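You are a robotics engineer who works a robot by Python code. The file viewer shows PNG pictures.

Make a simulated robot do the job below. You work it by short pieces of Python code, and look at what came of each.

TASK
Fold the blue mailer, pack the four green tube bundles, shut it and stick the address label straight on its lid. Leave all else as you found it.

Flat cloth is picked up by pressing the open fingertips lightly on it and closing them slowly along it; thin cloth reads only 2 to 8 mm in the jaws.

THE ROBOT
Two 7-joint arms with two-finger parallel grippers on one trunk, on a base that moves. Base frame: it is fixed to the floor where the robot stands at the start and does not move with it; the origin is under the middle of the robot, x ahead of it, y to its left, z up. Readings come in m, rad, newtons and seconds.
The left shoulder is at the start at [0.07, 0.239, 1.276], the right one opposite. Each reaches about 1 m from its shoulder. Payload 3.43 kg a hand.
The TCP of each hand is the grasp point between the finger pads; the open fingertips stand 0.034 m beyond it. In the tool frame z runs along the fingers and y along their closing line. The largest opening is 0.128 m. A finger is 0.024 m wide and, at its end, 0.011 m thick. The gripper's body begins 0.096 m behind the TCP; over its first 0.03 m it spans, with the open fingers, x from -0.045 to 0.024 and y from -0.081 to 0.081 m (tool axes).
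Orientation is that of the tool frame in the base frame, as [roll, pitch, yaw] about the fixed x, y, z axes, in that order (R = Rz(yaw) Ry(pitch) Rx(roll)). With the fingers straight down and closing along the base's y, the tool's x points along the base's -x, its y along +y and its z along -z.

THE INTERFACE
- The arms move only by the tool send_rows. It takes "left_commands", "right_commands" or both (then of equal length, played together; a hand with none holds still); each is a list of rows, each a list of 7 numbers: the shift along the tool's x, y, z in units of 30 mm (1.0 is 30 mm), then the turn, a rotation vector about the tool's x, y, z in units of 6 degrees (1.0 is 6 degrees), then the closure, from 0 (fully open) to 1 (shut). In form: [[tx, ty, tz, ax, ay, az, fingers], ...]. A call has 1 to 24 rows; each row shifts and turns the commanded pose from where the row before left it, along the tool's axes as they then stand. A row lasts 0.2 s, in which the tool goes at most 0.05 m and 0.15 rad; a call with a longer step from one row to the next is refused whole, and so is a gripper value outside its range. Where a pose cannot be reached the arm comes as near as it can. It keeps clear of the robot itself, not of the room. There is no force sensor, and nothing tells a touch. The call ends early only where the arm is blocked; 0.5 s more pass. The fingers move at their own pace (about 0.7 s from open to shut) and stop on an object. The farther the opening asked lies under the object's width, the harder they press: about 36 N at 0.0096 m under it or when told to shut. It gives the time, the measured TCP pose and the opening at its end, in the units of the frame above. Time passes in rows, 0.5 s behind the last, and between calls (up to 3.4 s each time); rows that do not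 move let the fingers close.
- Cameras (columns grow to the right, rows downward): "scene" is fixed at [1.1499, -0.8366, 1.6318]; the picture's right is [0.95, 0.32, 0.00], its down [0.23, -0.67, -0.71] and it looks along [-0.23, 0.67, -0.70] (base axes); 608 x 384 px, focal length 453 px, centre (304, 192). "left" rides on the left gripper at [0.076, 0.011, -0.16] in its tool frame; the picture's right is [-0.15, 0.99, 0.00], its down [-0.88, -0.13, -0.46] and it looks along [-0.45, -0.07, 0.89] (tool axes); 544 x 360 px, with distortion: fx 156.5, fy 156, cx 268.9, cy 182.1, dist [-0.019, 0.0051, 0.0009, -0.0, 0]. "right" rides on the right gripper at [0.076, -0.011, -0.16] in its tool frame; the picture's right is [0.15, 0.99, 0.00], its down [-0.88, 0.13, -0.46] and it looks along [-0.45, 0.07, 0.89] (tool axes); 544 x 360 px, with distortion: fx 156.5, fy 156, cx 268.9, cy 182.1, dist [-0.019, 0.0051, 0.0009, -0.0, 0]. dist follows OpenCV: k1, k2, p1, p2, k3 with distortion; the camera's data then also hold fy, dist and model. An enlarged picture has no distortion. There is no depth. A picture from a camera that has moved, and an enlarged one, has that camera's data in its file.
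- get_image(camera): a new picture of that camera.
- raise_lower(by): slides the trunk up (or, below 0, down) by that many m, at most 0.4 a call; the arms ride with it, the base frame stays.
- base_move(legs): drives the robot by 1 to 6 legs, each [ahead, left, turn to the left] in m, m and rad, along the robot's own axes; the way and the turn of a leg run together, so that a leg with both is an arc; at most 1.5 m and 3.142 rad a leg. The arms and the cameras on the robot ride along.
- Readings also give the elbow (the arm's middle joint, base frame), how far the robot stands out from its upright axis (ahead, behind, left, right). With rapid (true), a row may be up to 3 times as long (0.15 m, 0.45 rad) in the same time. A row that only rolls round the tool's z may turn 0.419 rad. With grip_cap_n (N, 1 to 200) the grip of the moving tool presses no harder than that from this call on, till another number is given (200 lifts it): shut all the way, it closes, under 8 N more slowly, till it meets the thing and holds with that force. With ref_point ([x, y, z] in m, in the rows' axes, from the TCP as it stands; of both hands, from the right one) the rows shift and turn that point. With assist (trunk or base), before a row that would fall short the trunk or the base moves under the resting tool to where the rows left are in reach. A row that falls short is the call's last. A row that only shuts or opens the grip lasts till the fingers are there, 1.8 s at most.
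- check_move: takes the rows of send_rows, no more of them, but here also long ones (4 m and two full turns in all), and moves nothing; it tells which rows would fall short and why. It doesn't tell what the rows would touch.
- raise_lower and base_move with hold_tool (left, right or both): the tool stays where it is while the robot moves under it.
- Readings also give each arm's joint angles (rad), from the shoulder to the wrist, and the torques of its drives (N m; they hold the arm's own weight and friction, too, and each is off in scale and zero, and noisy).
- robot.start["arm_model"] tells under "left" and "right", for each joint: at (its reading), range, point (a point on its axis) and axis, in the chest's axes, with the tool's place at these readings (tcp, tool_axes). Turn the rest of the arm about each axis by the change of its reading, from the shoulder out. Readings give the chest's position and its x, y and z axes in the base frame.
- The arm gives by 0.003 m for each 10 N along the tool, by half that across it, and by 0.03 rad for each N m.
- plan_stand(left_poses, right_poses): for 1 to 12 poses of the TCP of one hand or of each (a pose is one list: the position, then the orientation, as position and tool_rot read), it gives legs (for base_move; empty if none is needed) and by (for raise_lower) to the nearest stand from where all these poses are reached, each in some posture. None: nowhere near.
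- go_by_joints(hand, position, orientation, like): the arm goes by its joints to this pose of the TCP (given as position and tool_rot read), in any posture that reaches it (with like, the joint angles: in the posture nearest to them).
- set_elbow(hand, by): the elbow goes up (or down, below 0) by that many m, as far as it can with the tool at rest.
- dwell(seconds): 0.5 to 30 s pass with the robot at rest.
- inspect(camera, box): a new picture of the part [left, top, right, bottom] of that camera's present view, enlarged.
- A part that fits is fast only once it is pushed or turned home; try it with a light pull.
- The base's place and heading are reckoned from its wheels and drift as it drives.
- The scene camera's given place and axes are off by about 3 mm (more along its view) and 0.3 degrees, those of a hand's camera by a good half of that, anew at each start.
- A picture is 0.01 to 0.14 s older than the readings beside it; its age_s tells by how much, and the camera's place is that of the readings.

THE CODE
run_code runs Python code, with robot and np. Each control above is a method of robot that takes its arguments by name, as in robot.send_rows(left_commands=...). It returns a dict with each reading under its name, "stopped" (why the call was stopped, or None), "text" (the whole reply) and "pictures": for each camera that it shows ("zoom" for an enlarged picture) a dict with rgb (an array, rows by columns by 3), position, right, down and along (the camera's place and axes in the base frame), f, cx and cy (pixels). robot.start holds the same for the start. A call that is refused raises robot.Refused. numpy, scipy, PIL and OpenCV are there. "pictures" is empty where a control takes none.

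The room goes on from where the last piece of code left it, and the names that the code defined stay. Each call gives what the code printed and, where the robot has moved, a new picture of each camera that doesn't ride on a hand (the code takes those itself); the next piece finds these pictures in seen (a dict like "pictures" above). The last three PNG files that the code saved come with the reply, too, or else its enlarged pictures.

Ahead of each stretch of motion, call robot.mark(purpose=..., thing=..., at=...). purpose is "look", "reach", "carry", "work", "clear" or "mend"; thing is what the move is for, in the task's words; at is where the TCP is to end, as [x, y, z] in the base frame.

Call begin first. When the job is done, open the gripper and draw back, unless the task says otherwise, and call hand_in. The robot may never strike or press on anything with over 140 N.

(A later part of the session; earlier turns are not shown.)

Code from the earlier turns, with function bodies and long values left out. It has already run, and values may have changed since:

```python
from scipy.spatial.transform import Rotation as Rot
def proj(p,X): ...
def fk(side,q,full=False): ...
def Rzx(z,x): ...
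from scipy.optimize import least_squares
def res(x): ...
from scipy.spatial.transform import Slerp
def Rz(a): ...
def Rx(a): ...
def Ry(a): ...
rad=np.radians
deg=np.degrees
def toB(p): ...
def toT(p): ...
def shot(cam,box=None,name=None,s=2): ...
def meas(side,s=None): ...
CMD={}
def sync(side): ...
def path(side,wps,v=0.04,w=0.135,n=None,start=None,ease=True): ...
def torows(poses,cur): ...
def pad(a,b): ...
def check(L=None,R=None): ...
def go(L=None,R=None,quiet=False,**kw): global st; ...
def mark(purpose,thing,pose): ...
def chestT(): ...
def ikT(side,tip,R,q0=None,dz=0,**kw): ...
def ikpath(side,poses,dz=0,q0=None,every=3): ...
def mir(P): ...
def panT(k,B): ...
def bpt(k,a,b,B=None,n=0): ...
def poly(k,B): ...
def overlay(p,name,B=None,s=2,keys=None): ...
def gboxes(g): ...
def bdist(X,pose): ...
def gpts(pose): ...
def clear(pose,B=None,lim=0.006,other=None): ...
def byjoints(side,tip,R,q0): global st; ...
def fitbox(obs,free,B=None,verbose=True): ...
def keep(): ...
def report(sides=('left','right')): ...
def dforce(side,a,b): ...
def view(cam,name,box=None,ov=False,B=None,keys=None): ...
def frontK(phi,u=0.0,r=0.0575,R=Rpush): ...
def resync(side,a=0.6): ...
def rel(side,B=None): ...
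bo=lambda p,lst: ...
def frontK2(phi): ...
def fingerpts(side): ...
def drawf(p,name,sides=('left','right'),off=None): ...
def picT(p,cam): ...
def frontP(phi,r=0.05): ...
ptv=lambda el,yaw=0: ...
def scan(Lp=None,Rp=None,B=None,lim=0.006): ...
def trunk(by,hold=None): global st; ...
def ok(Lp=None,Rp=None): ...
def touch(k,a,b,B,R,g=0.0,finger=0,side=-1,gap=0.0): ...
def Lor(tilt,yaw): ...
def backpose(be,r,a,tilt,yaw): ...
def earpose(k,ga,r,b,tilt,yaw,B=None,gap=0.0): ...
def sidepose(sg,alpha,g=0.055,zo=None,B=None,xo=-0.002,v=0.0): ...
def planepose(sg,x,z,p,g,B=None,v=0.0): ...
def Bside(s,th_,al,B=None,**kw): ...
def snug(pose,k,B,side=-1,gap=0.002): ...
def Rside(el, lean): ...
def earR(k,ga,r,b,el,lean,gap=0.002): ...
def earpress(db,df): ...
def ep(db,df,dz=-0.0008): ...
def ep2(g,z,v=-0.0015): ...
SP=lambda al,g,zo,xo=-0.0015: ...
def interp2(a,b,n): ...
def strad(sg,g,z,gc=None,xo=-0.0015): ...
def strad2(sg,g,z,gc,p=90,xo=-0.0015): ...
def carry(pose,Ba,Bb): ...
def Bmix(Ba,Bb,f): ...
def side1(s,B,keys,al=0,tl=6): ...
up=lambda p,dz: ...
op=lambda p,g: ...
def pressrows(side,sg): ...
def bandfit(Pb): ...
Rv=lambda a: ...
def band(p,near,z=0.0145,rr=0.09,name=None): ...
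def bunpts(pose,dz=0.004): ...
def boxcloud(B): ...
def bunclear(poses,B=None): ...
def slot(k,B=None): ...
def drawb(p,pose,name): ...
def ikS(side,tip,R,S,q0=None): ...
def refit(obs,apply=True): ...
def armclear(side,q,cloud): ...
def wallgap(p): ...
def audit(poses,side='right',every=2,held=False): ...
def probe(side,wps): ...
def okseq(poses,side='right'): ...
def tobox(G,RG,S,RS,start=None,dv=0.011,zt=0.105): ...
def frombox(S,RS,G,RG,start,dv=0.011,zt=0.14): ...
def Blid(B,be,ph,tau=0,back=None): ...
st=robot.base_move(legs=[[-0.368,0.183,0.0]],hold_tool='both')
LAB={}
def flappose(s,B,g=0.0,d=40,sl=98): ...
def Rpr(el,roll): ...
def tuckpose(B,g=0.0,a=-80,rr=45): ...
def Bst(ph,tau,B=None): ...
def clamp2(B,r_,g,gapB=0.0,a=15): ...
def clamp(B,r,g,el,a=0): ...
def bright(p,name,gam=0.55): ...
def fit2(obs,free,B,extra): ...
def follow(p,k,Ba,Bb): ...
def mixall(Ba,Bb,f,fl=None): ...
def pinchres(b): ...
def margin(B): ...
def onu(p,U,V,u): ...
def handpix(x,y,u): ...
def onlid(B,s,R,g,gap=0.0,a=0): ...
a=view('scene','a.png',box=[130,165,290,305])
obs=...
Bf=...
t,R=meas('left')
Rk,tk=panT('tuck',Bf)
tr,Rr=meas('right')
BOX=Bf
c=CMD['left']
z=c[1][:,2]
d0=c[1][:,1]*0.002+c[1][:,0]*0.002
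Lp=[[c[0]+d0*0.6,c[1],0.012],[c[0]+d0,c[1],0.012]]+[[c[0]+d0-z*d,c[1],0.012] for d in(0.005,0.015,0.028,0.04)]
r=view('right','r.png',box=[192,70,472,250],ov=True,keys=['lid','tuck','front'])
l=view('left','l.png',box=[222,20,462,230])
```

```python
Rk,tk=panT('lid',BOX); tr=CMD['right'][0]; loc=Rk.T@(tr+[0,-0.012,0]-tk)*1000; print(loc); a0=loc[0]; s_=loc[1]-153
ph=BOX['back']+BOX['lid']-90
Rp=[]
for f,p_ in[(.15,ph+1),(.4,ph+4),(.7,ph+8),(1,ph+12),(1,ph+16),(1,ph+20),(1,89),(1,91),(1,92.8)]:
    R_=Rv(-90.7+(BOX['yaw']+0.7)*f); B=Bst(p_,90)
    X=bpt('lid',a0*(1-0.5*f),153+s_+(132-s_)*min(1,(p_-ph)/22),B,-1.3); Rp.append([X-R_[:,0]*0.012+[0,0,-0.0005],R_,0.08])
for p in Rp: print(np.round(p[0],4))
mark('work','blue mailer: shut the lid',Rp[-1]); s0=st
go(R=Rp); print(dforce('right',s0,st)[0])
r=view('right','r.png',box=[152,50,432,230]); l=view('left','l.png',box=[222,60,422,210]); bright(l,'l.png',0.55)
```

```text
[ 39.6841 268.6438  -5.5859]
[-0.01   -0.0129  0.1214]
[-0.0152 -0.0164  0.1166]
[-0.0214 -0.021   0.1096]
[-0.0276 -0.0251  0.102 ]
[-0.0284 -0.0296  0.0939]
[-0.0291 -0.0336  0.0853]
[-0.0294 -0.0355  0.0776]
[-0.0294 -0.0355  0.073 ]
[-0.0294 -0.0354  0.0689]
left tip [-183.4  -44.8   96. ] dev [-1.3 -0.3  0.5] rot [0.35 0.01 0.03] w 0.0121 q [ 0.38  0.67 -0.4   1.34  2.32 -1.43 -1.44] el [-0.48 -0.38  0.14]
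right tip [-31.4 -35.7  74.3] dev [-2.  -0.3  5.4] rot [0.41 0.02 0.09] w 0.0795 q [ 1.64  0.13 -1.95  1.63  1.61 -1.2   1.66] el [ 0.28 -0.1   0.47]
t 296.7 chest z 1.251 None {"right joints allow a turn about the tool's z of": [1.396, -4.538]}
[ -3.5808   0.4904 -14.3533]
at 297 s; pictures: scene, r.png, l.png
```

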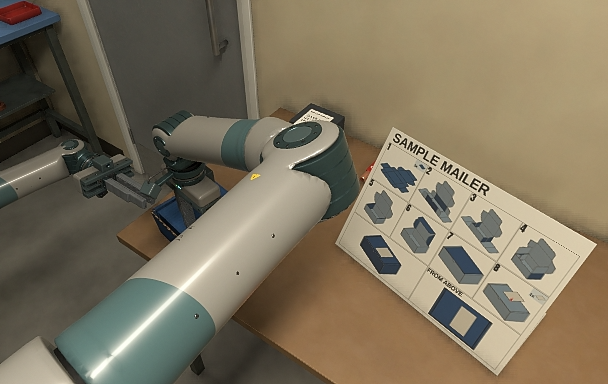

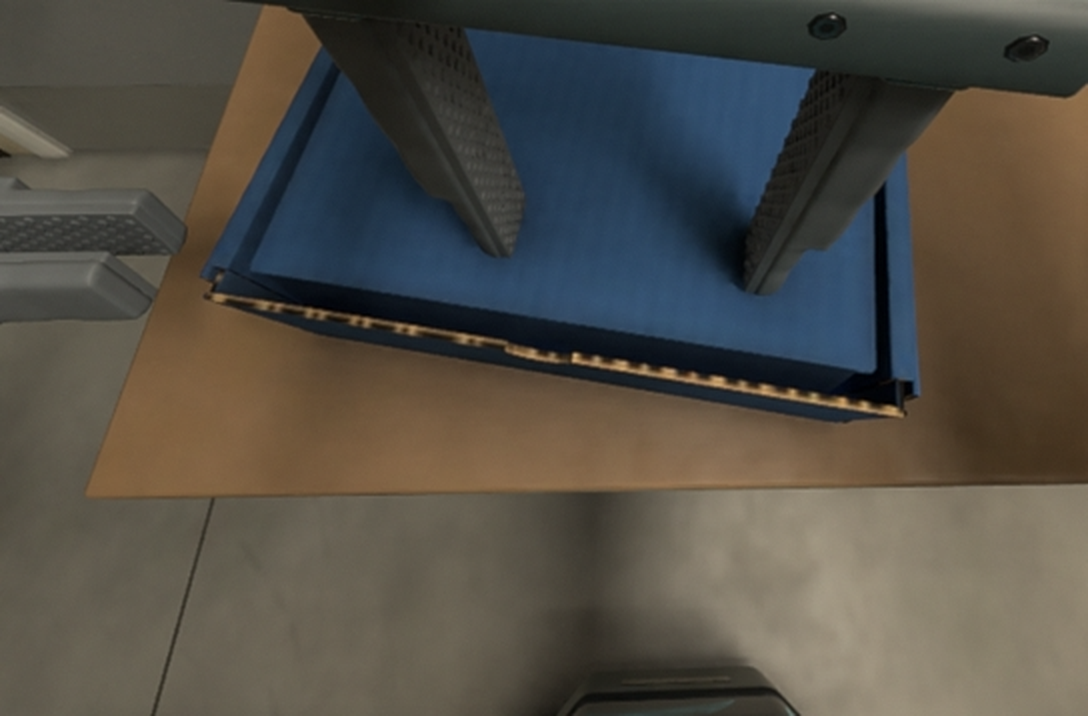

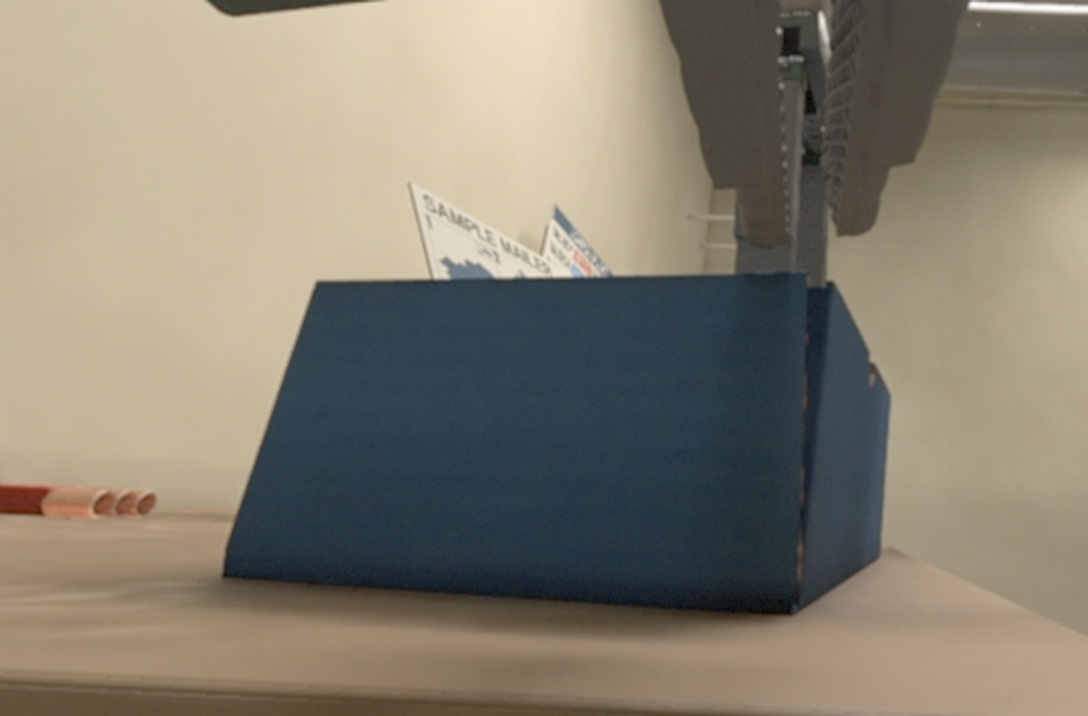

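```python
obs=[(r,'front',-115,-154,208,297),(r,'front',115,-154,903,412),(r,'lid',-107,301,250,270),(r,'lid',107,301,876,373),(r,'owL',-196.5,-77.5,202,277),(r,'owR',196.5,-77.5,917,397),
(l,'base',-118,76.5,226,574),(l,'base',-118,-76.5,793,610),(l,'owL',-196.5,77,318,283),(l,'owL',-196.5,-77.5,805,274),(l,'front',-115,-154,829,284),(l,'front',115,-154,888,388),(l,'base',118,-76.5,880,557)]
Bf=fit2(obs,['u','v','z','yaw','front','back','lid'],Bst(91,87),lambda b:np.array([(b['back']-90.5)*0.3])); print('phi',Bf['back']+Bf['lid']-90); BOX=Bf
c=CMD['left']; Rp_=Rz(rad(BOX['yaw']-1))@c[1]; print(Rp_)
def pushpose(fr,gap,a=-90):
    B=dict(BOX,front=fr); Rk,_=panT('front',B); n=-Rk[:,2]
    X=bpt('front',a,-76.5-71,B)+n*(0.0013+gap)
    return [X-Rp_@np.array([-0.012,0.017,0]),Rp_,0.012]
Pa=pushpose(BOX['front'],0.005); Pb=pushpose(90,-0.0025)
Lp=path('left',[(c[0]+[0.004,-0.022,-0.012],Rz(rad(-4))@c[1],0.012),(Pa[0]-Rp_[:,2]*0.028-Rp_[:,1]*0.002+[0,0,0.004],Rp_,0.012),(*Pa,0.018),(*Pb,0.004)],v=0.022)
print(len(Lp),ok(Lp,None),scan(Lp,None,BOX,0.004)); print(Pa[0],Pb[0],min(gpts(p)[gpts(p)[:,0]>-0.26,2].min() for p in Lp))
```

```text
{'u': -44.7, 'v': 10.8, 'z': -2.7, 'yaw': -10.4, 'front': 84.9, 'back': 90.6, 'lid': 91.4} [2.9 1.6 0.3 0.6 2.  1.8 0.7 0.6 1.3 0.9 0.9 4.2 0.5] [0.]
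phi 92.00061333929236
[[-0.037   0.1942  0.9803]
 [-0.1812  0.9634 -0.1977]
 [-0.9828 -0.1849 -0.0005]]
5 L [('front', 'f+tip', 4.0), ('efL', 'f+tip', 3.9)] R []
6 L [('front', 'f+tip', 0.8), ('efL', 'f+tip', 0.6)] R []
7 L [('front', 'f+tip', -3.6), ('efL', 'f+tip', -3.5), ('owL', 'f+tip', 0.6)] R []
8 L [('front', 'f+tip', -5.3), ('lid', 'f+tip', 2.7), ('tuck', 'f+tip', 2.8), ('efL', 'f+tip', -5.3), ('owL', 'f+tip', -2.2), ('iwL', 'f+tip', 1.3)] R []
9 True 4
[-0.153  -0.0791  0.0589] [-0.1505 -0.0655  0.0597] 0.042820777375645436
at 297 s; pictures: scene
```

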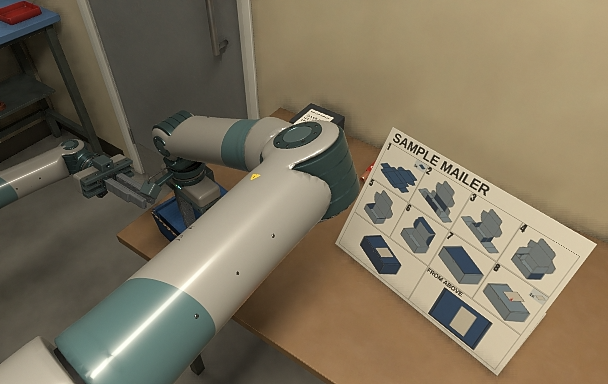

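```python
Rp_=Rz(rad(BOX['yaw']+5))@c[1]
Pa=pushpose(BOX['front'],0.005); Pb=pushpose(90,-0.002)
Lp=path('left',[(c[0]+[0.003,-0.023,-0.012],Rz(rad(-2))@c[1],0.012),(Pa[0]-Rp_[:,2]*0.028-Rp_[:,1]*0.002+[0,0,0.004],Rp_,0.012),(*Pa,0.018),(*Pb,0.004)],v=0.022)
print(len(Lp),ok(Lp,None),scan(Lp,None,BOX,0.003))
mark('work','blue mailer: front wall',Pb); s0=st
go(L=Lp); print(dforce('left',s0,st)[0])
r=view('right','r.png',box=[152,50,432,230])
```

```text
6 L [('front', 'f+tip', 1.3)] R []
7 L [('front', 'f+tip', -1.9), ('efL', 'f+tip', -1.3)] R []
8 L [('front', 'f+tip', -4.7), ('efL', 'f+tip', -3.6), ('owL', 'f+tip', 0.8)] R []
9 True 3
left tip [-148.4  -69.1   58.7] dev [ 0.3 -2.8 -1. ] rot [ 0.11 -0.14 -0.34] w 0.0113 q [ 0.39  0.61 -0.46  1.28  2.28 -1.5  -1.51] el [-0.45 -0.37  0.13]
right tip [-31.4 -35.7  74.3] dev [-2.  -0.2  5.4] rot [0.52 0.   0.09] w 0.0795 q [ 1.64  0.13 -1.95  1.63  1.61 -1.2   1.66] el [ 0.28 -0.1   0.47]
t 298.8 chest z 1.2508 None {"left joints allow a turn about the tool's z of": [1.571, -4.887]}
[ 4.6196  5.6728 -0.3937]
at 299 s; pictures: scene, r.png
```

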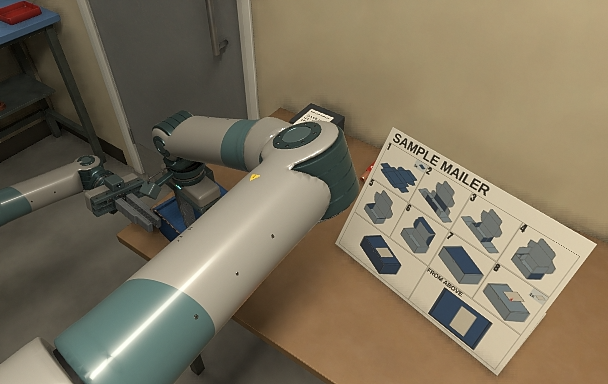

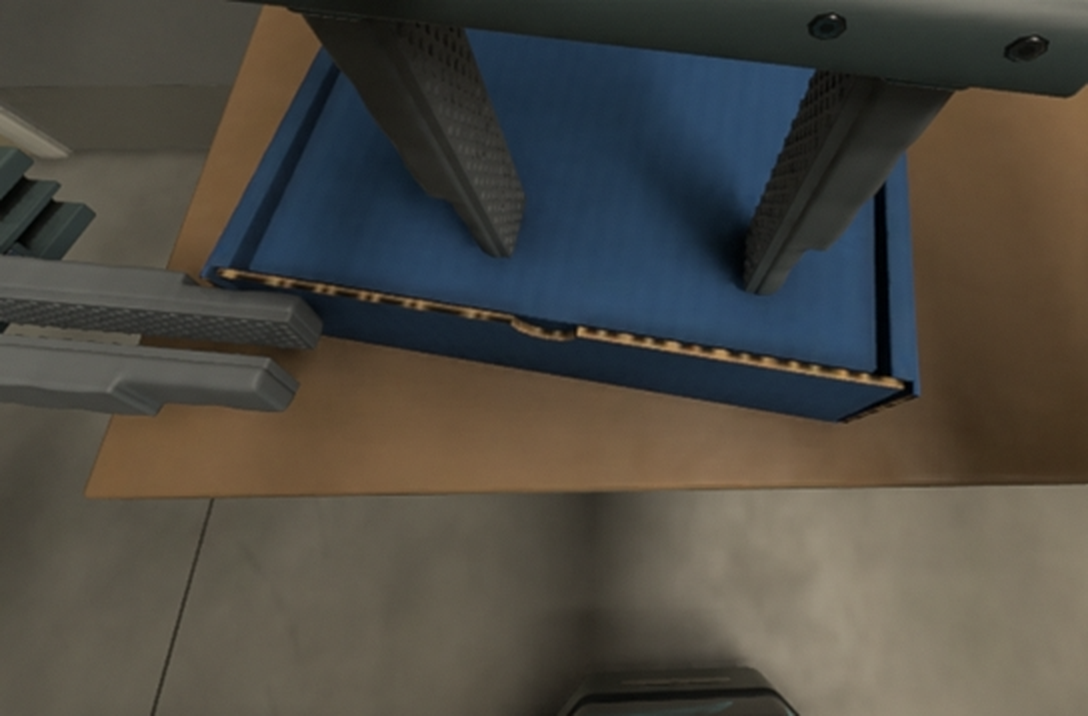

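```python
BOX=Bst(90.5,89,dict(BOX,front=89.5))
def Rlab(el,yaw=0): return Rz(rad(yaw))@Rzx([0,np.cos(rad(el)),-np.sin(rad(el))],[-1,0,0])
LG=np.array([-0.069,0.397,0.0705]); RL=Rlab(13)
c=CMD['left']; sl=Slerp([0,1],Rot.from_matrix([c[1],RL])); Rm=lambda f:sl(f).as_matrix(); print(deg(Rot.from_matrix(c[1].T@RL).magnitude()))
pre=LG+[0,-0.035,0.012]
Lp=path('left',[(c[0]+[-0.012,-0.014,0.004],None,0.012,0.012),(np.array([-0.195,-0.07,0.125]),Rm(.08),0.015),(np.array([-0.19,0.06,0.165]),Rm(.4),0.02),(np.array([-0.125,0.24,0.145]),Rm(.8),0.03),(pre+[0,-0.025,0.018],RL,0.036),(pre,RL,0.036,0.02)],v=0.045,w=0.14)
cr=CMD['right']; Rp=[cr]*2+path('right',[(cr[0]+[0,0,0.02],None,0.08,0.012),(np.array([0.07,0.0,0.17]),None,0.05)],v=0.04)
print(len(Lp),ok(Lp,Rp),scan(Lp,Rp,BOX,0.012))
def armclear2(side,q,cloud,r=0.047):
    c,A=chestT(); P=c+fk(side,q,True)[2]@A.T; a,b=P[3],P[5]
    t=np.clip((cloud-a)@(b-a)/((b-a)@(b-a)),0,1); return round((np.linalg.norm(cloud-a-t[:,None]*(b-a),axis=1).min()-r)*1000)
BC=boxcloud(BOX); q=None
for i,p in enumerate(Lp+[[LG+[0,-0.022,0.004],RL,0.03],[LG,RL,0.03]]):
    q,e,mg,el=ikT('left',p[0],p[1],q,it=25,center=0.01)
    if i%2==0 or i>=len(Lp)-1: print(i,np.round(p[0],3),np.round(q,2),round(mg,2),np.round(el,2),armclear2('left',q,BC),clear(p,BOX,0.025))
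```

```text
121.12589704238096
0 L [('front', 'f+tip', 5.9), ('lid', 'f+tip', 11.3), ('tuck', 'f+tip', 10.9), ('efL', 'f+tip', 8.1), ('owL', 'f+', 7.4), ('iwL', 'f+tip', 11.2)] R [('lid', 'f+tip', -4.0)]
1 L [] R [('lid', 'f+tip', -4.0)]
2 L [] R [('lid', 'f+tip', -0.3)]
3 L [] R [('lid', 'f+tip', 9.8)]
20 True 4
0 [-0.151 -0.073  0.06 ] [ 0.37  0.6  -0.43  1.29  2.26 -1.5  -1.49] 0.5 [-0.45 -0.38  0.12] 198 [('front', 'f+tip', 5.9), ('lid', 'f+tip', 11.3), ('tuck', 'f+tip', 10.9), ('efL', 'f+tip', 8.1), ('flL', 'f+tip', 19.4), ('owL', 'f+', 7.4), ('topL', 'f+', 12.4), ('iwL', 'f+tip', 11.2)]
2 [-0.182 -0.077  0.095] [ 0.32  0.68 -0.33  1.43  2.23 -1.47 -1.42] 0.54 [-0.48 -0.4   0.13] 232 [('front', 'f+tip', 20.2), ('efL', 'f+tip', 21.3), ('owL', 'f+tip', 18.7), ('topL', 'f+tip', 22.0), ('iwL', 'f+tip', 23.7)]
4 [-0.195 -0.05   0.141] [ 0.33  0.75 -0.25  1.64  2.09 -1.32 -1.32] 0.69 [-0.51 -0.4   0.16] 263 []
6 [-0.193  0.007  0.16 ] [ 0.42  0.77 -0.28  1.72  1.86 -1.18 -1.24] 0.79 [-0.51 -0.38  0.17] 271 []
8 [-0.189  0.068  0.165] [ 0.51  0.75 -0.36  1.76  1.57 -1.06 -1.16] 0.75 [-0.5  -0.35  0.18] 262 []
10 [-0.175  0.125  0.162] [ 0.59  0.69 -0.47  1.79  1.19 -0.96 -1.03] 0.72 [-0.48 -0.32  0.18] 231 []
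12 [-0.151  0.184  0.155] [ 0.64  0.56 -0.56  1.76  0.75 -0.93 -0.91] 0.75 [-0.44 -0.29  0.17] 181 []
14 [-0.123  0.245  0.144] [ 0.67  0.39 -0.61  1.63  0.3  -0.89 -0.85] 0.79 [-0.37 -0.26  0.15] 119 []
16 [-0.079  0.312  0.115] [ 0.71  0.14 -0.63  1.3  -0.22 -0.72 -0.75] 0.54 [-0.26 -0.24  0.14] 52 [('back', 'body', 19.1), ('lid', 'body', 19.1)]
18 [-0.069  0.356  0.088] [ 0.77  0.   -0.59  0.96 -0.6  -0.54 -0.54] 0.4 [-0.21 -0.22  0.16] 28 [('back', 'wrist', 20.9), ('lid', 'wrist', 20.9)]
19 [-0.069  0.362  0.082] [ 0.78 -0.   -0.59  0.91 -0.63 -0.51 -0.49] 0.4 [-0.2  -0.21  0.16] 23 [('back', 'wrist', 17.1), ('lid', 'wrist', 17.1), ('flL', 'wrist', 24.3)]
20 [-0.069  0.375  0.074] [ 0.82 -0.03 -0.59  0.79 -0.72 -0.45 -0.4 ] 0.37 [-0.19 -0.2   0.18] 16 [('back', 'wrist', 12.3), ('lid', 'wrist', 12.2), ('flL', 'wrist', 21.3)]
21 [-0.069  0.397  0.07 ] [ 0.91 -0.08 -0.56  0.56 -0.92 -0.36 -0.2 ] 0.32 [-0.17 -0.18  0.21] 18 [('back', 'wrist', 13.3), ('lid', 'wrist', 13.2), ('flL', 'wrist', 21.9), ('table', np.float64(22.8))]
at 299 s; pictures: scene
```

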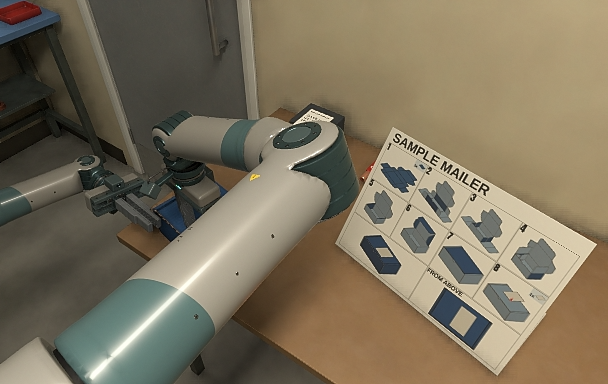

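```python
mark('reach','address label',[LG,RL])
go(L=Lp[:14],R=Rp)
r=view('right','r.png',box=[192,40,452,220]); a=view('scene','a.png',box=[140,170,300,310])
```

```text
left tip [-136.8  216.2  150.7] dev [0.2 2.1 1.1] rot [0.08 0.2  0.21] w 0.0292 q [ 0.7   0.53 -0.67  1.73  0.52 -0.89 -0.79] el [-0.42 -0.27  0.18]
right tip [ 68.2  -1.7 169.8] dev [-1.8 -1.7 -0.2] rot [0.41 0.02 0.09] w 0.0495 q [ 1.8   0.36 -1.91  1.72  1.74 -1.29  1.48] el [ 0.38 -0.12  0.53]
t 302.5 chest z 1.251 None {"left joints allow a turn about the tool's z of": [4.189, -2.793], "right joints allow a turn about the tool's z of": [1.571, -4.363]}
at 302 s; pictures: scene, r.png, a.png
```

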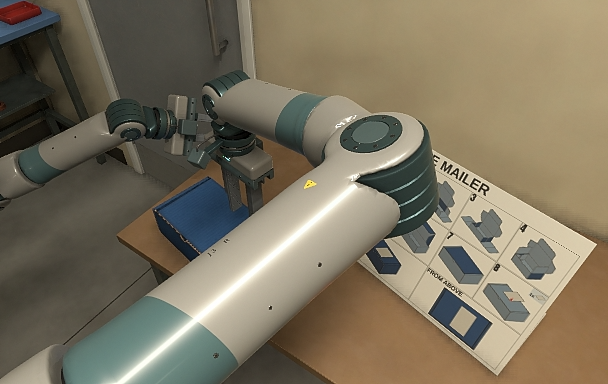

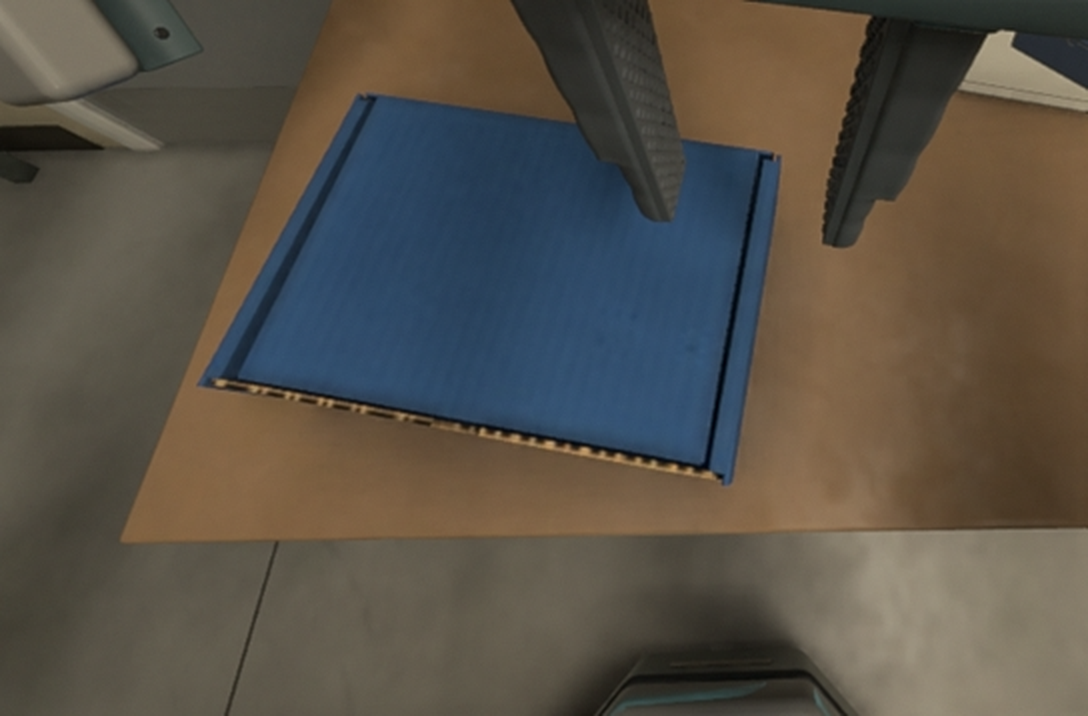

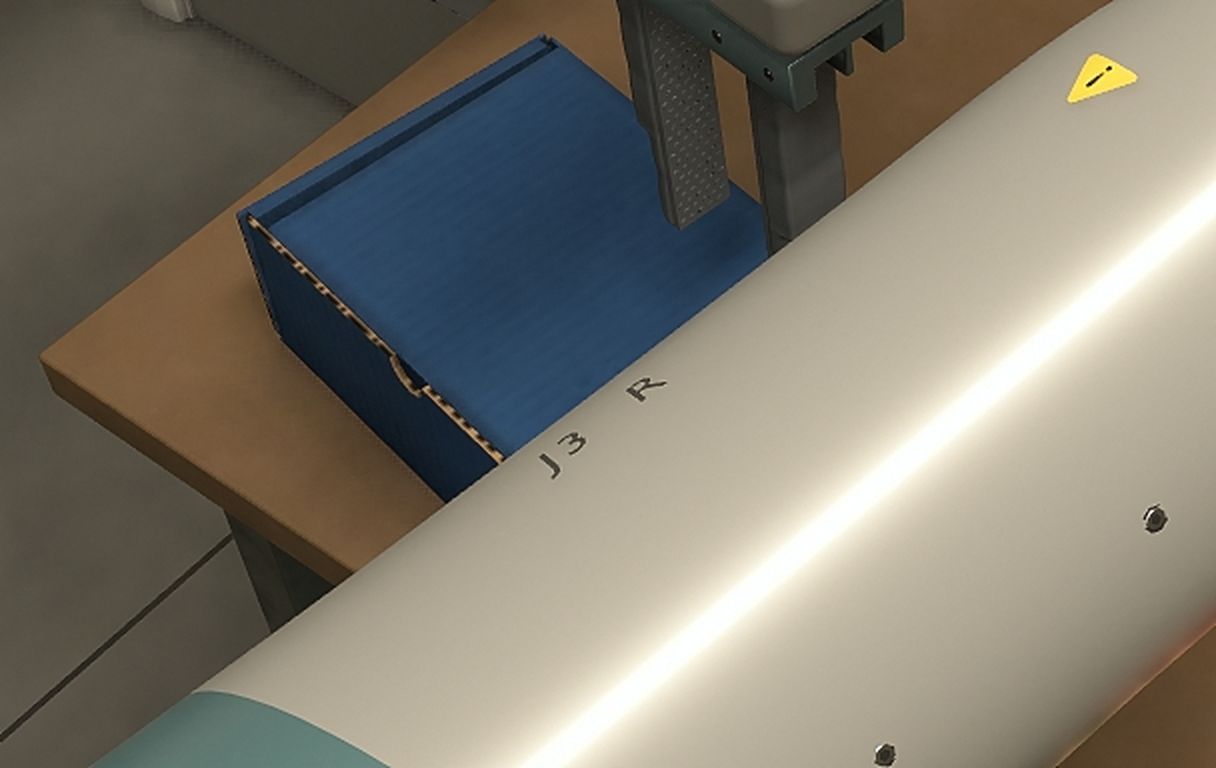

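```python
resync('left',0.5); rbox=r; abox=a
go(L=Lp[14:])
l=view('left','l.png',box=[212,70,332,190]); a=view('scene','a.png',box=[255,85,365,175])
```

```text
left tip [-68.  361.6  82.9] dev [ 1.  -0.4  0.4] rot [ 0.1   0.11 -0.23] w 0.0363 q [ 0.78  0.02 -0.62  0.96 -0.61 -0.54 -0.49] el [-0.21 -0.21  0.16]
right tip [ 70.8  -0.5 170.7] dev [ 0.8 -0.5  0.7] rot [0.41 0.02 0.09] w 0.0495 q [ 1.8   0.36 -1.91  1.72  1.74 -1.29  1.49] el [ 0.38 -0.12  0.53]
t 304.6 chest z 1.2509 None {"left joints allow a turn about the tool's z of": [3.84, -1.571]}
at 305 s; pictures: scene, l.png, a.png
```

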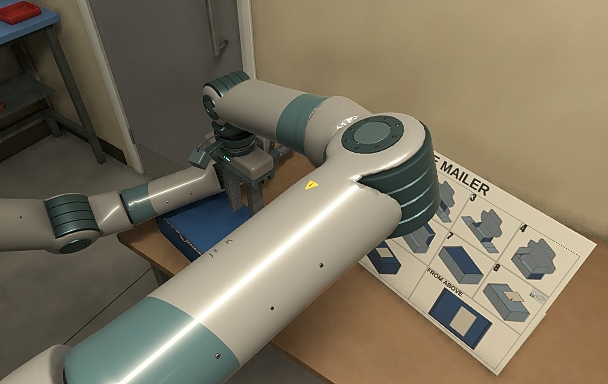

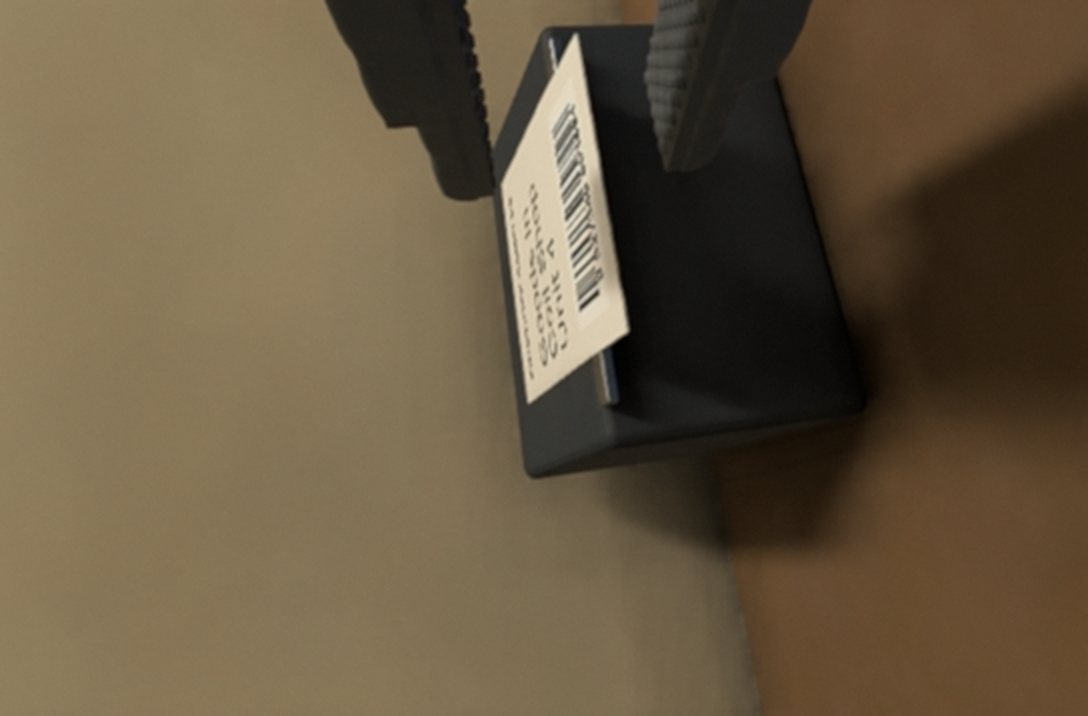

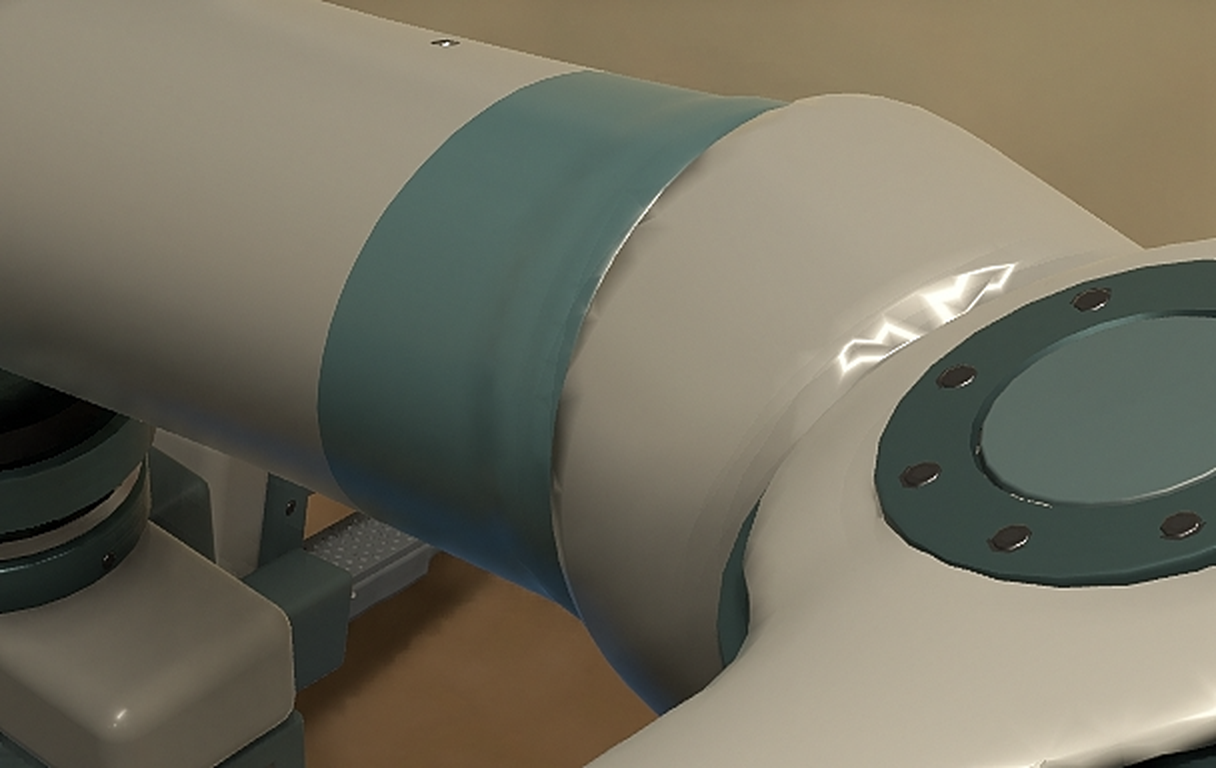

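```python
t,R=meas('left'); g=st['left_grip_width']
for y in(g/2,-g/2): print('fingertip corner',proj(l,t+R@[0.012,y,0])[0]*2)
px={'fl':(630,334),'fr':(577,33),'bl':(528,403),'br':(502,183)}
for k in px: print(k,np.round(proj(l,LAB[k])[0]*2),px[k])
def labfit(l,px,X0,dx=0):
    loc={'fl':(-.038,0,0),'fr':(.038,0,0),'bl':(-.038,.114,0),'br':(.038,.114,0)}
    def res(x): return np.concatenate([proj(l,x[:3]+Rot.from_rotvec(x[3:]).as_matrix()@loc[k])[0]*2-np.array(px[k])-[dx,0] for k in px])
    o=least_squares(res,[*X0,0,0,0]); return o.x[:3],deg(o.x[3:]),np.round(o.fun,1)
print(labfit(l,px,[-0.069,0.38,0.071]))
```

```text
fingertip corner [504.5409 197.7046]
fingertip corner [670.2042 174.5837]
fl [645. 327.] (630, 334)
fr [585.  30.] (577, 33)
bl [536. 400.] (528, 403)
br [509. 182.] (502, 183)
(array([-0.0706,  0.3793,  0.0735]), array([ 0.4136, -0.1045, -0.6389]), array([-0.3, -0.1,  0.4,  0.1,  0.5,  0.2, -0.5, -0.2]))
at 305 s; pictures: none, as the robot has not moved
```

```python
LG=np.array([-0.0705,0.3965,0.0718])
Lp=path('left',[(LG+[0,-0.016,0.004],RL,0.02),(LG,RL,0.012)],v=0.014)
go(L=Lp+[[LG,RL,0.0]],grip_cap_n=20)
l=view('left','l.png',box=[212,70,332,190])
```

```text
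left tip [-68.9 397.2  76.7] dev [1.6 0.7 4.9] rot [ 0.96 -0.12 -0.11] w 0.0 q [ 0.88 -0.07 -0.55  0.65 -0.86 -0.37 -0.27] el [-0.18 -0.18  0.2 ]
right tip [ 70.7  -0.7 170.7] dev [ 0.7 -0.7  0.7] rot [0.41 0.02 0.09] w 0.0495 q [ 1.8   0.36 -1.91  1.72  1.74 -1.29  1.48] el [ 0.38 -0.12  0.53]
t 306.5 chest z 1.2514 None {"left joints allow a turn about the tool's z of": [3.84, -2.269]}
at 307 s; pictures: scene, l.png
```

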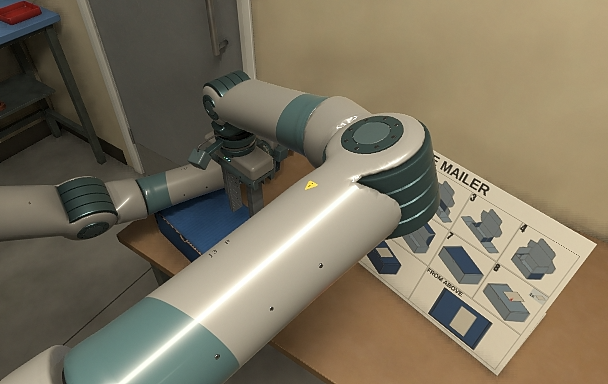

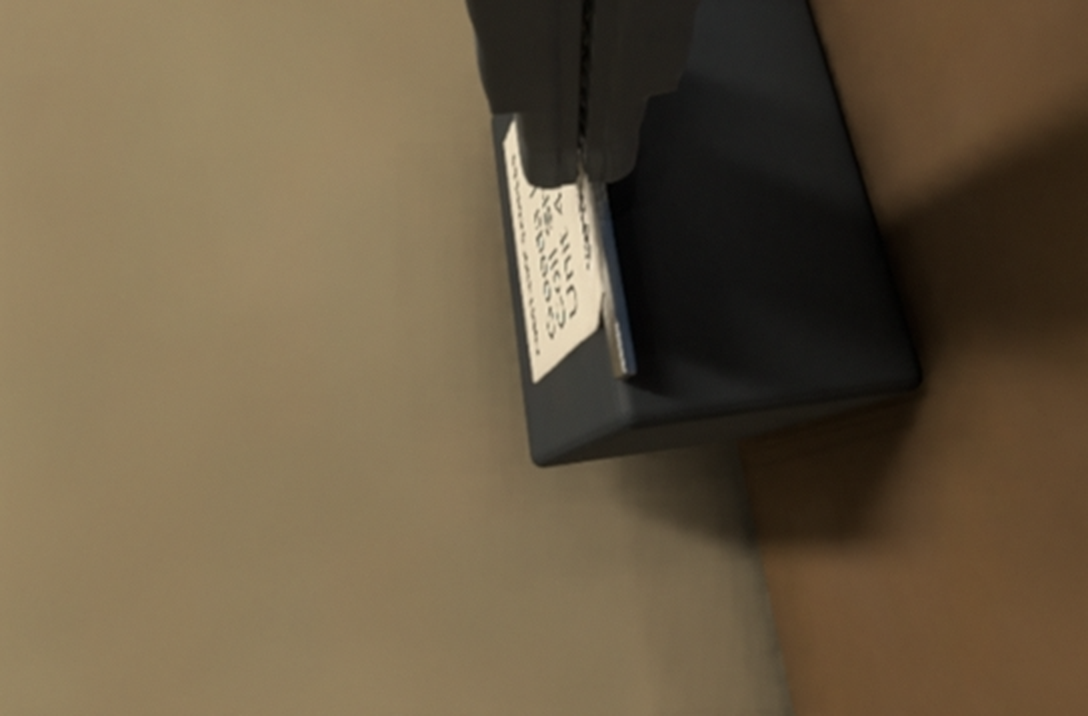

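```python
s0=st; c=CMD['left']
mark('carry','address label',[LG+[0,-0.03,0.06],RL])
Lp=[[LG+[0,dv,dz],RL,0.0] for dv,dz in[(0,0.004),(0,0.010),(-0.001,0.017),(-0.003,0.024),(-0.005,0.030)]]
go(L=Lp); print(dforce('left',s0,st)[0])
l=view('left','l.png',box=[192,70,332,210])
```

```text
left tip [-70.  391.9 101.5] dev [ 0.5  0.4 -0.3] rot [ 0.1   0.17 -0.23] w 0.0 q [ 0.86 -0.01 -0.6   0.82 -0.6  -0.48 -0.49] el [-0.2  -0.19  0.19]
right tip [ 70.8  -0.4 170.3] dev [ 0.8 -0.4  0.3] rot [0.41 0.02 0.09] w 0.0495 q [ 1.8   0.36 -1.91  1.72  1.74 -1.29  1.49] el [ 0.38 -0.12  0.53]
t 308.7 chest z 1.2509 None {"left joints allow a turn about the tool's z of": [3.84, -1.745]}
[-3.3127 -6.1376  9.1532]
at 309 s; pictures: scene, l.png
```

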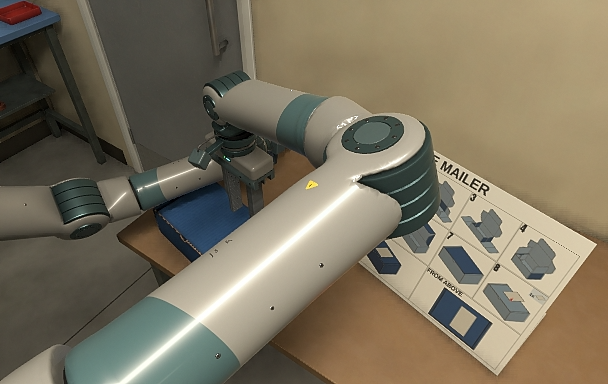

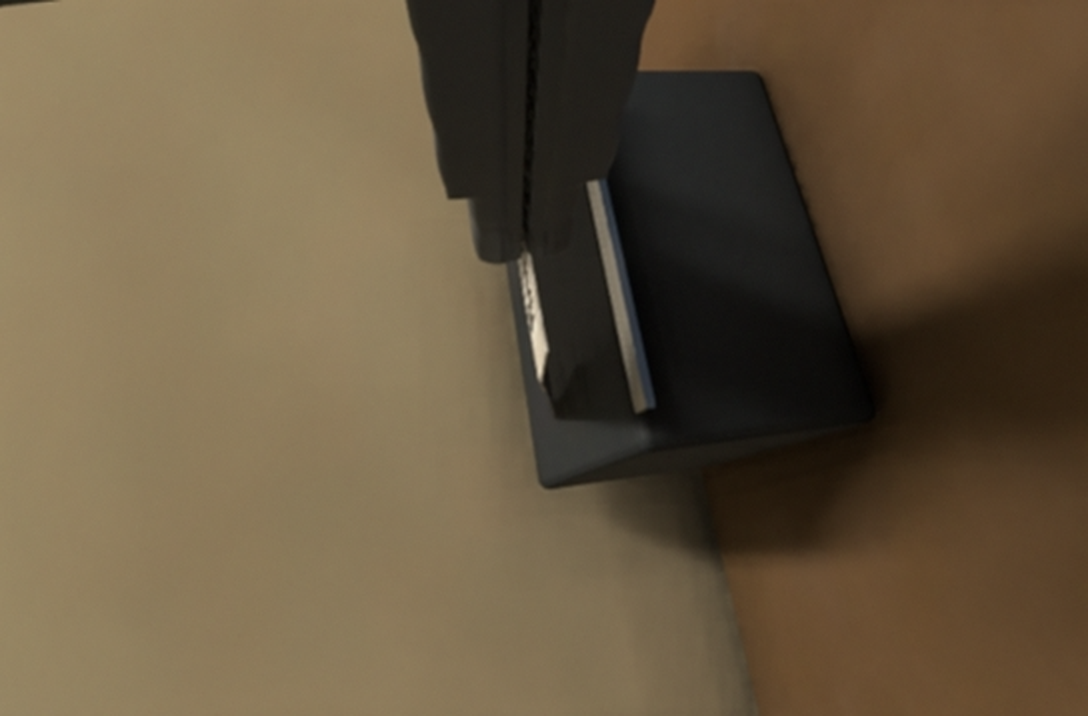

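```python
obs=[(rbox,'owL',-196.5,-77.5,200,384),(rbox,'owR',196.5,-77.5,730,484),(rbox,'owL',-196.5,77,359,96),(rbox,'owR',196.5,77,781,158),(rbox,'lid',-107,301,238,376),(rbox,'lid',107,301,704,465),(rbox,'front',-115,-154,212,382),(rbox,'front',115,-154,717,476),
(abox,'owL',-196.5,-77.5,238,215),(abox,'owL',-196.5,77,541,36),(abox,'front',-115,-154,249,218),(abox,'base',-118,-76.5,280,337)]
BOX=fit2(obs,['u','v','z','yaw','front','back','lid'],BOX,lambda b:np.array([(b['back']-90.5)*0.3])); print('phi',BOX['back']+BOX['lid']-90)
LC=bpt('lid',0,227,BOX,-1.3); print('lid centre',LC)
ev=Rz(rad(BOX['yaw']))[:,1]; eu=Rz(rad(BOX['yaw']))[:,0]
RP=Rlab(13,BOX['yaw']); over=LC-ev*0.040; over[2]=0.165
Lp=path('left',[(LG+[0,-0.02,0.075],RL,0.0,0.025),(np.array([-0.068,0.28,0.175]),RL,0.0),(np.array([-0.058,0.08,0.175]),RP,0.0),(over,RP,0.0)],v=0.045)
print(len(Lp),ok(Lp,None),scan(Lp,None,BOX,0.015)); ikpath('left',Lp,every=4)
```

```text
{'u': -44.2, 'v': 9.6, 'z': -1.0, 'yaw': -10.4, 'front': 91.8, 'back': 89.2, 'lid': 92.4} [2.2 2.4 1.6 1.7 0.5 0.6 1.7 1.2 1.4 2.2 1.  2.5] [-0.4]
phi 91.6585216689833
lid centre [-0.0435  0.013   0.0746]
3 L [('hand', 'wrist', 15.3)] R []
4 L [('hand', 'wrist', 5.9)] R []
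5 L [('hand', 'wrist', 18.2)] R []
6 L [('hand', 'wrist', 28.8)] R []
13 True 4
0 [ 0.88 -0.01 -0.62  0.83 -0.57 -0.5  -0.5 ] 0.0 0.39 [-0.2  -0.18  0.19]
4 [ 0.71  0.16 -0.72  1.5  -0.36 -0.93 -0.68] 0.0 0.56 [-0.27 -0.23  0.14]
8 [ 0.48  0.35 -0.78  2.06 -0.3  -1.11 -0.74] 0.0 0.46 [-0.35 -0.32  0.09]
12 [ 0.23  0.38 -0.86  2.39 -0.49 -1.24 -0.78] 0.0 0.13 [-0.36 -0.42  0.06]
at 309 s; pictures: scene
```

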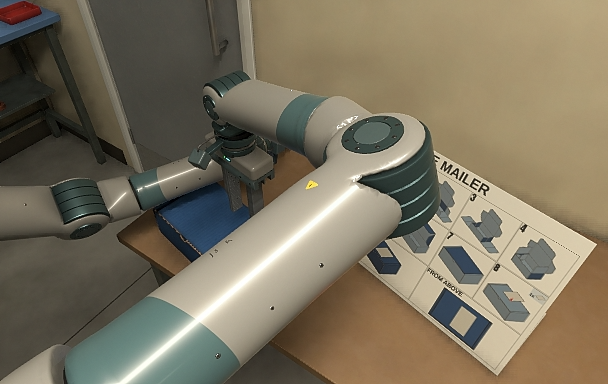

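```python
import inspect as _i
s=view('scene','s.png'); l=view('left','l.png'); r=view('right','r.png')
report()
```

```text
left tip [-70.  391.9 101.5] dev [ 0.5  0.4 -0.3] rot [ 0.1   0.17 -0.23] w 0.0 q [ 0.86 -0.01 -0.6   0.82 -0.6  -0.48 -0.49] el [-0.2  -0.19  0.19]
right tip [ 70.8  -0.4 170.3] dev [ 0.8 -0.4  0.3] rot [0.41 0.02 0.09] w 0.0495 q [ 1.8   0.36 -1.91  1.72  1.74 -1.29  1.49] el [ 0.38 -0.12  0.53]
t 308.7 chest z 1.2509 None {"left joints allow a turn about the tool's z of": [3.84, -1.745]}
at 309 s; pictures: s.png, l.png, r.png
```

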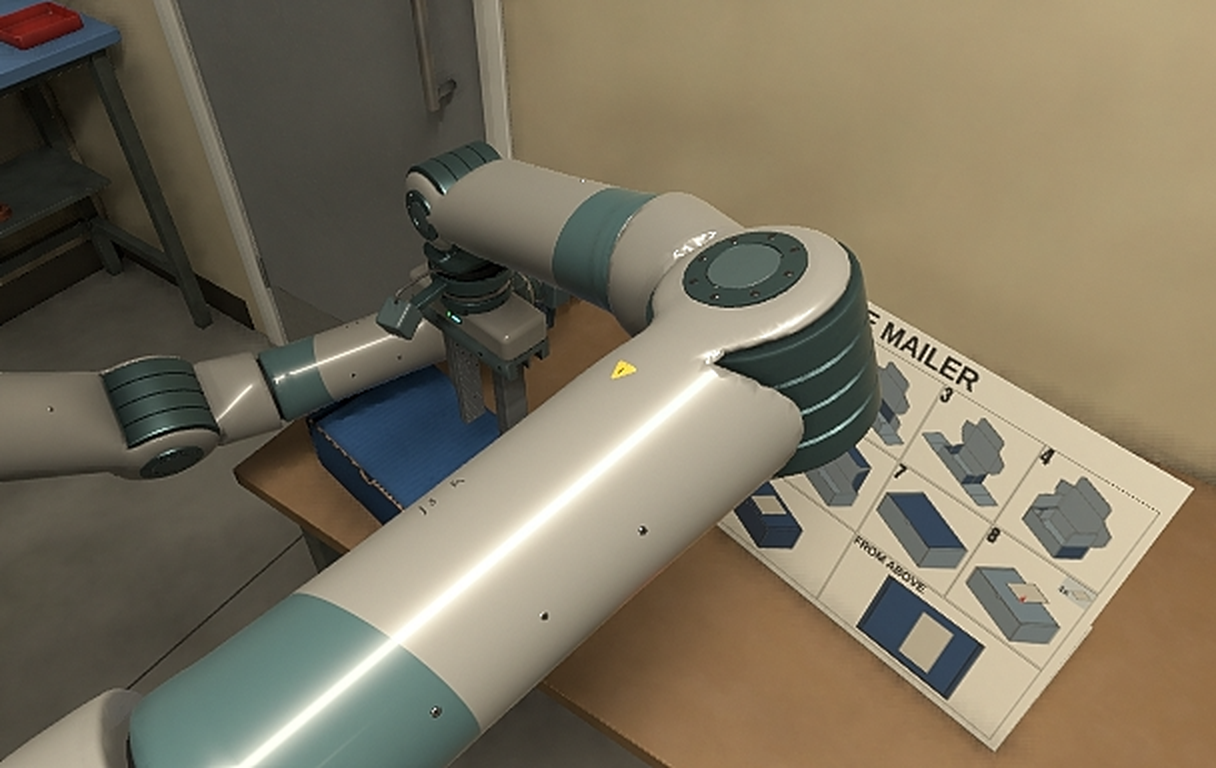

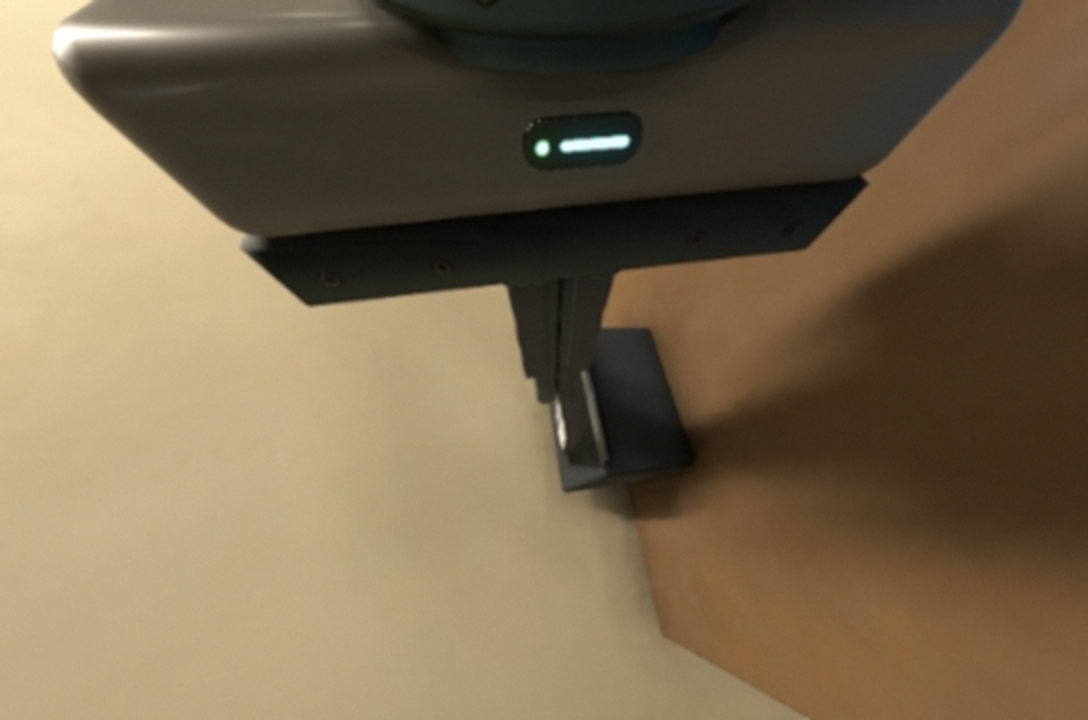

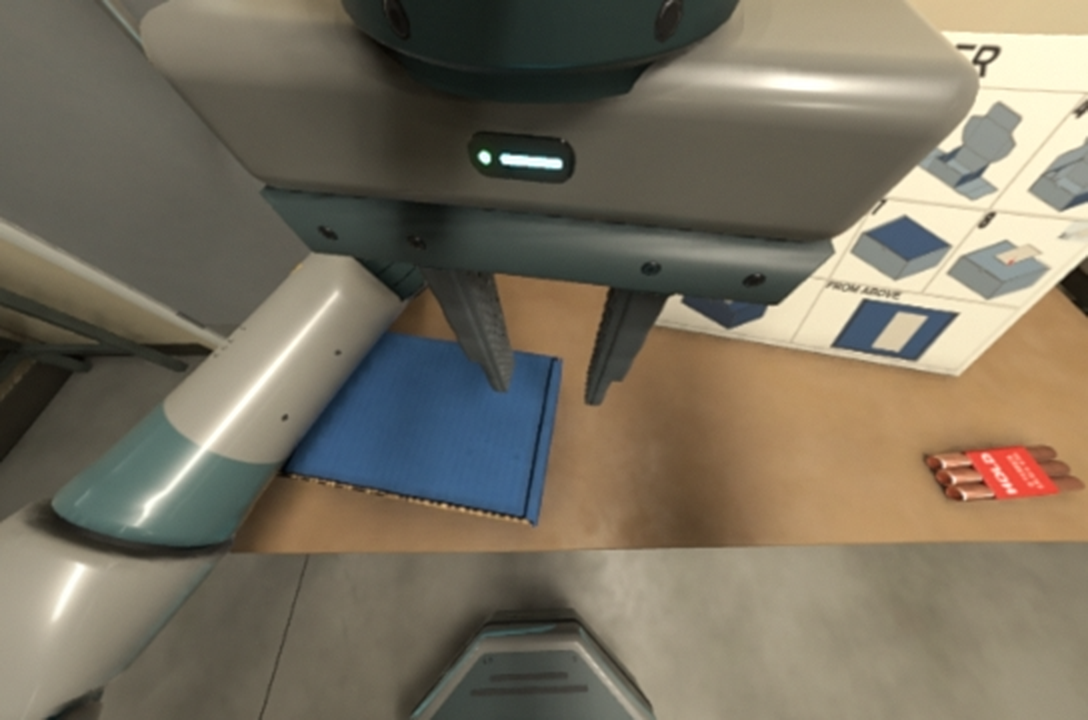

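```python
lz=view('left','lz.png',box=[190,100,310,200]); cz=view('scene','cz.png',box=[415,255,565,355])
print({k:np.round(poly(k,BOX)*1000) for k in ['lid','front']})
```

```text
{'lid': array([[-135.,  105.,   75.],
       [  75.,   66.,   75.],
       [  48.,  -79.,   71.],
       [-162.,  -40.,   71.]]), 'front': array([[-171.,  -45.,   -1.],
       [  55.,  -86.,   -1.],
       [  56.,  -84.,   76.],
       [-171.,  -43.,   76.]])}
at 309 s; pictures: lz.png, cz.png
```

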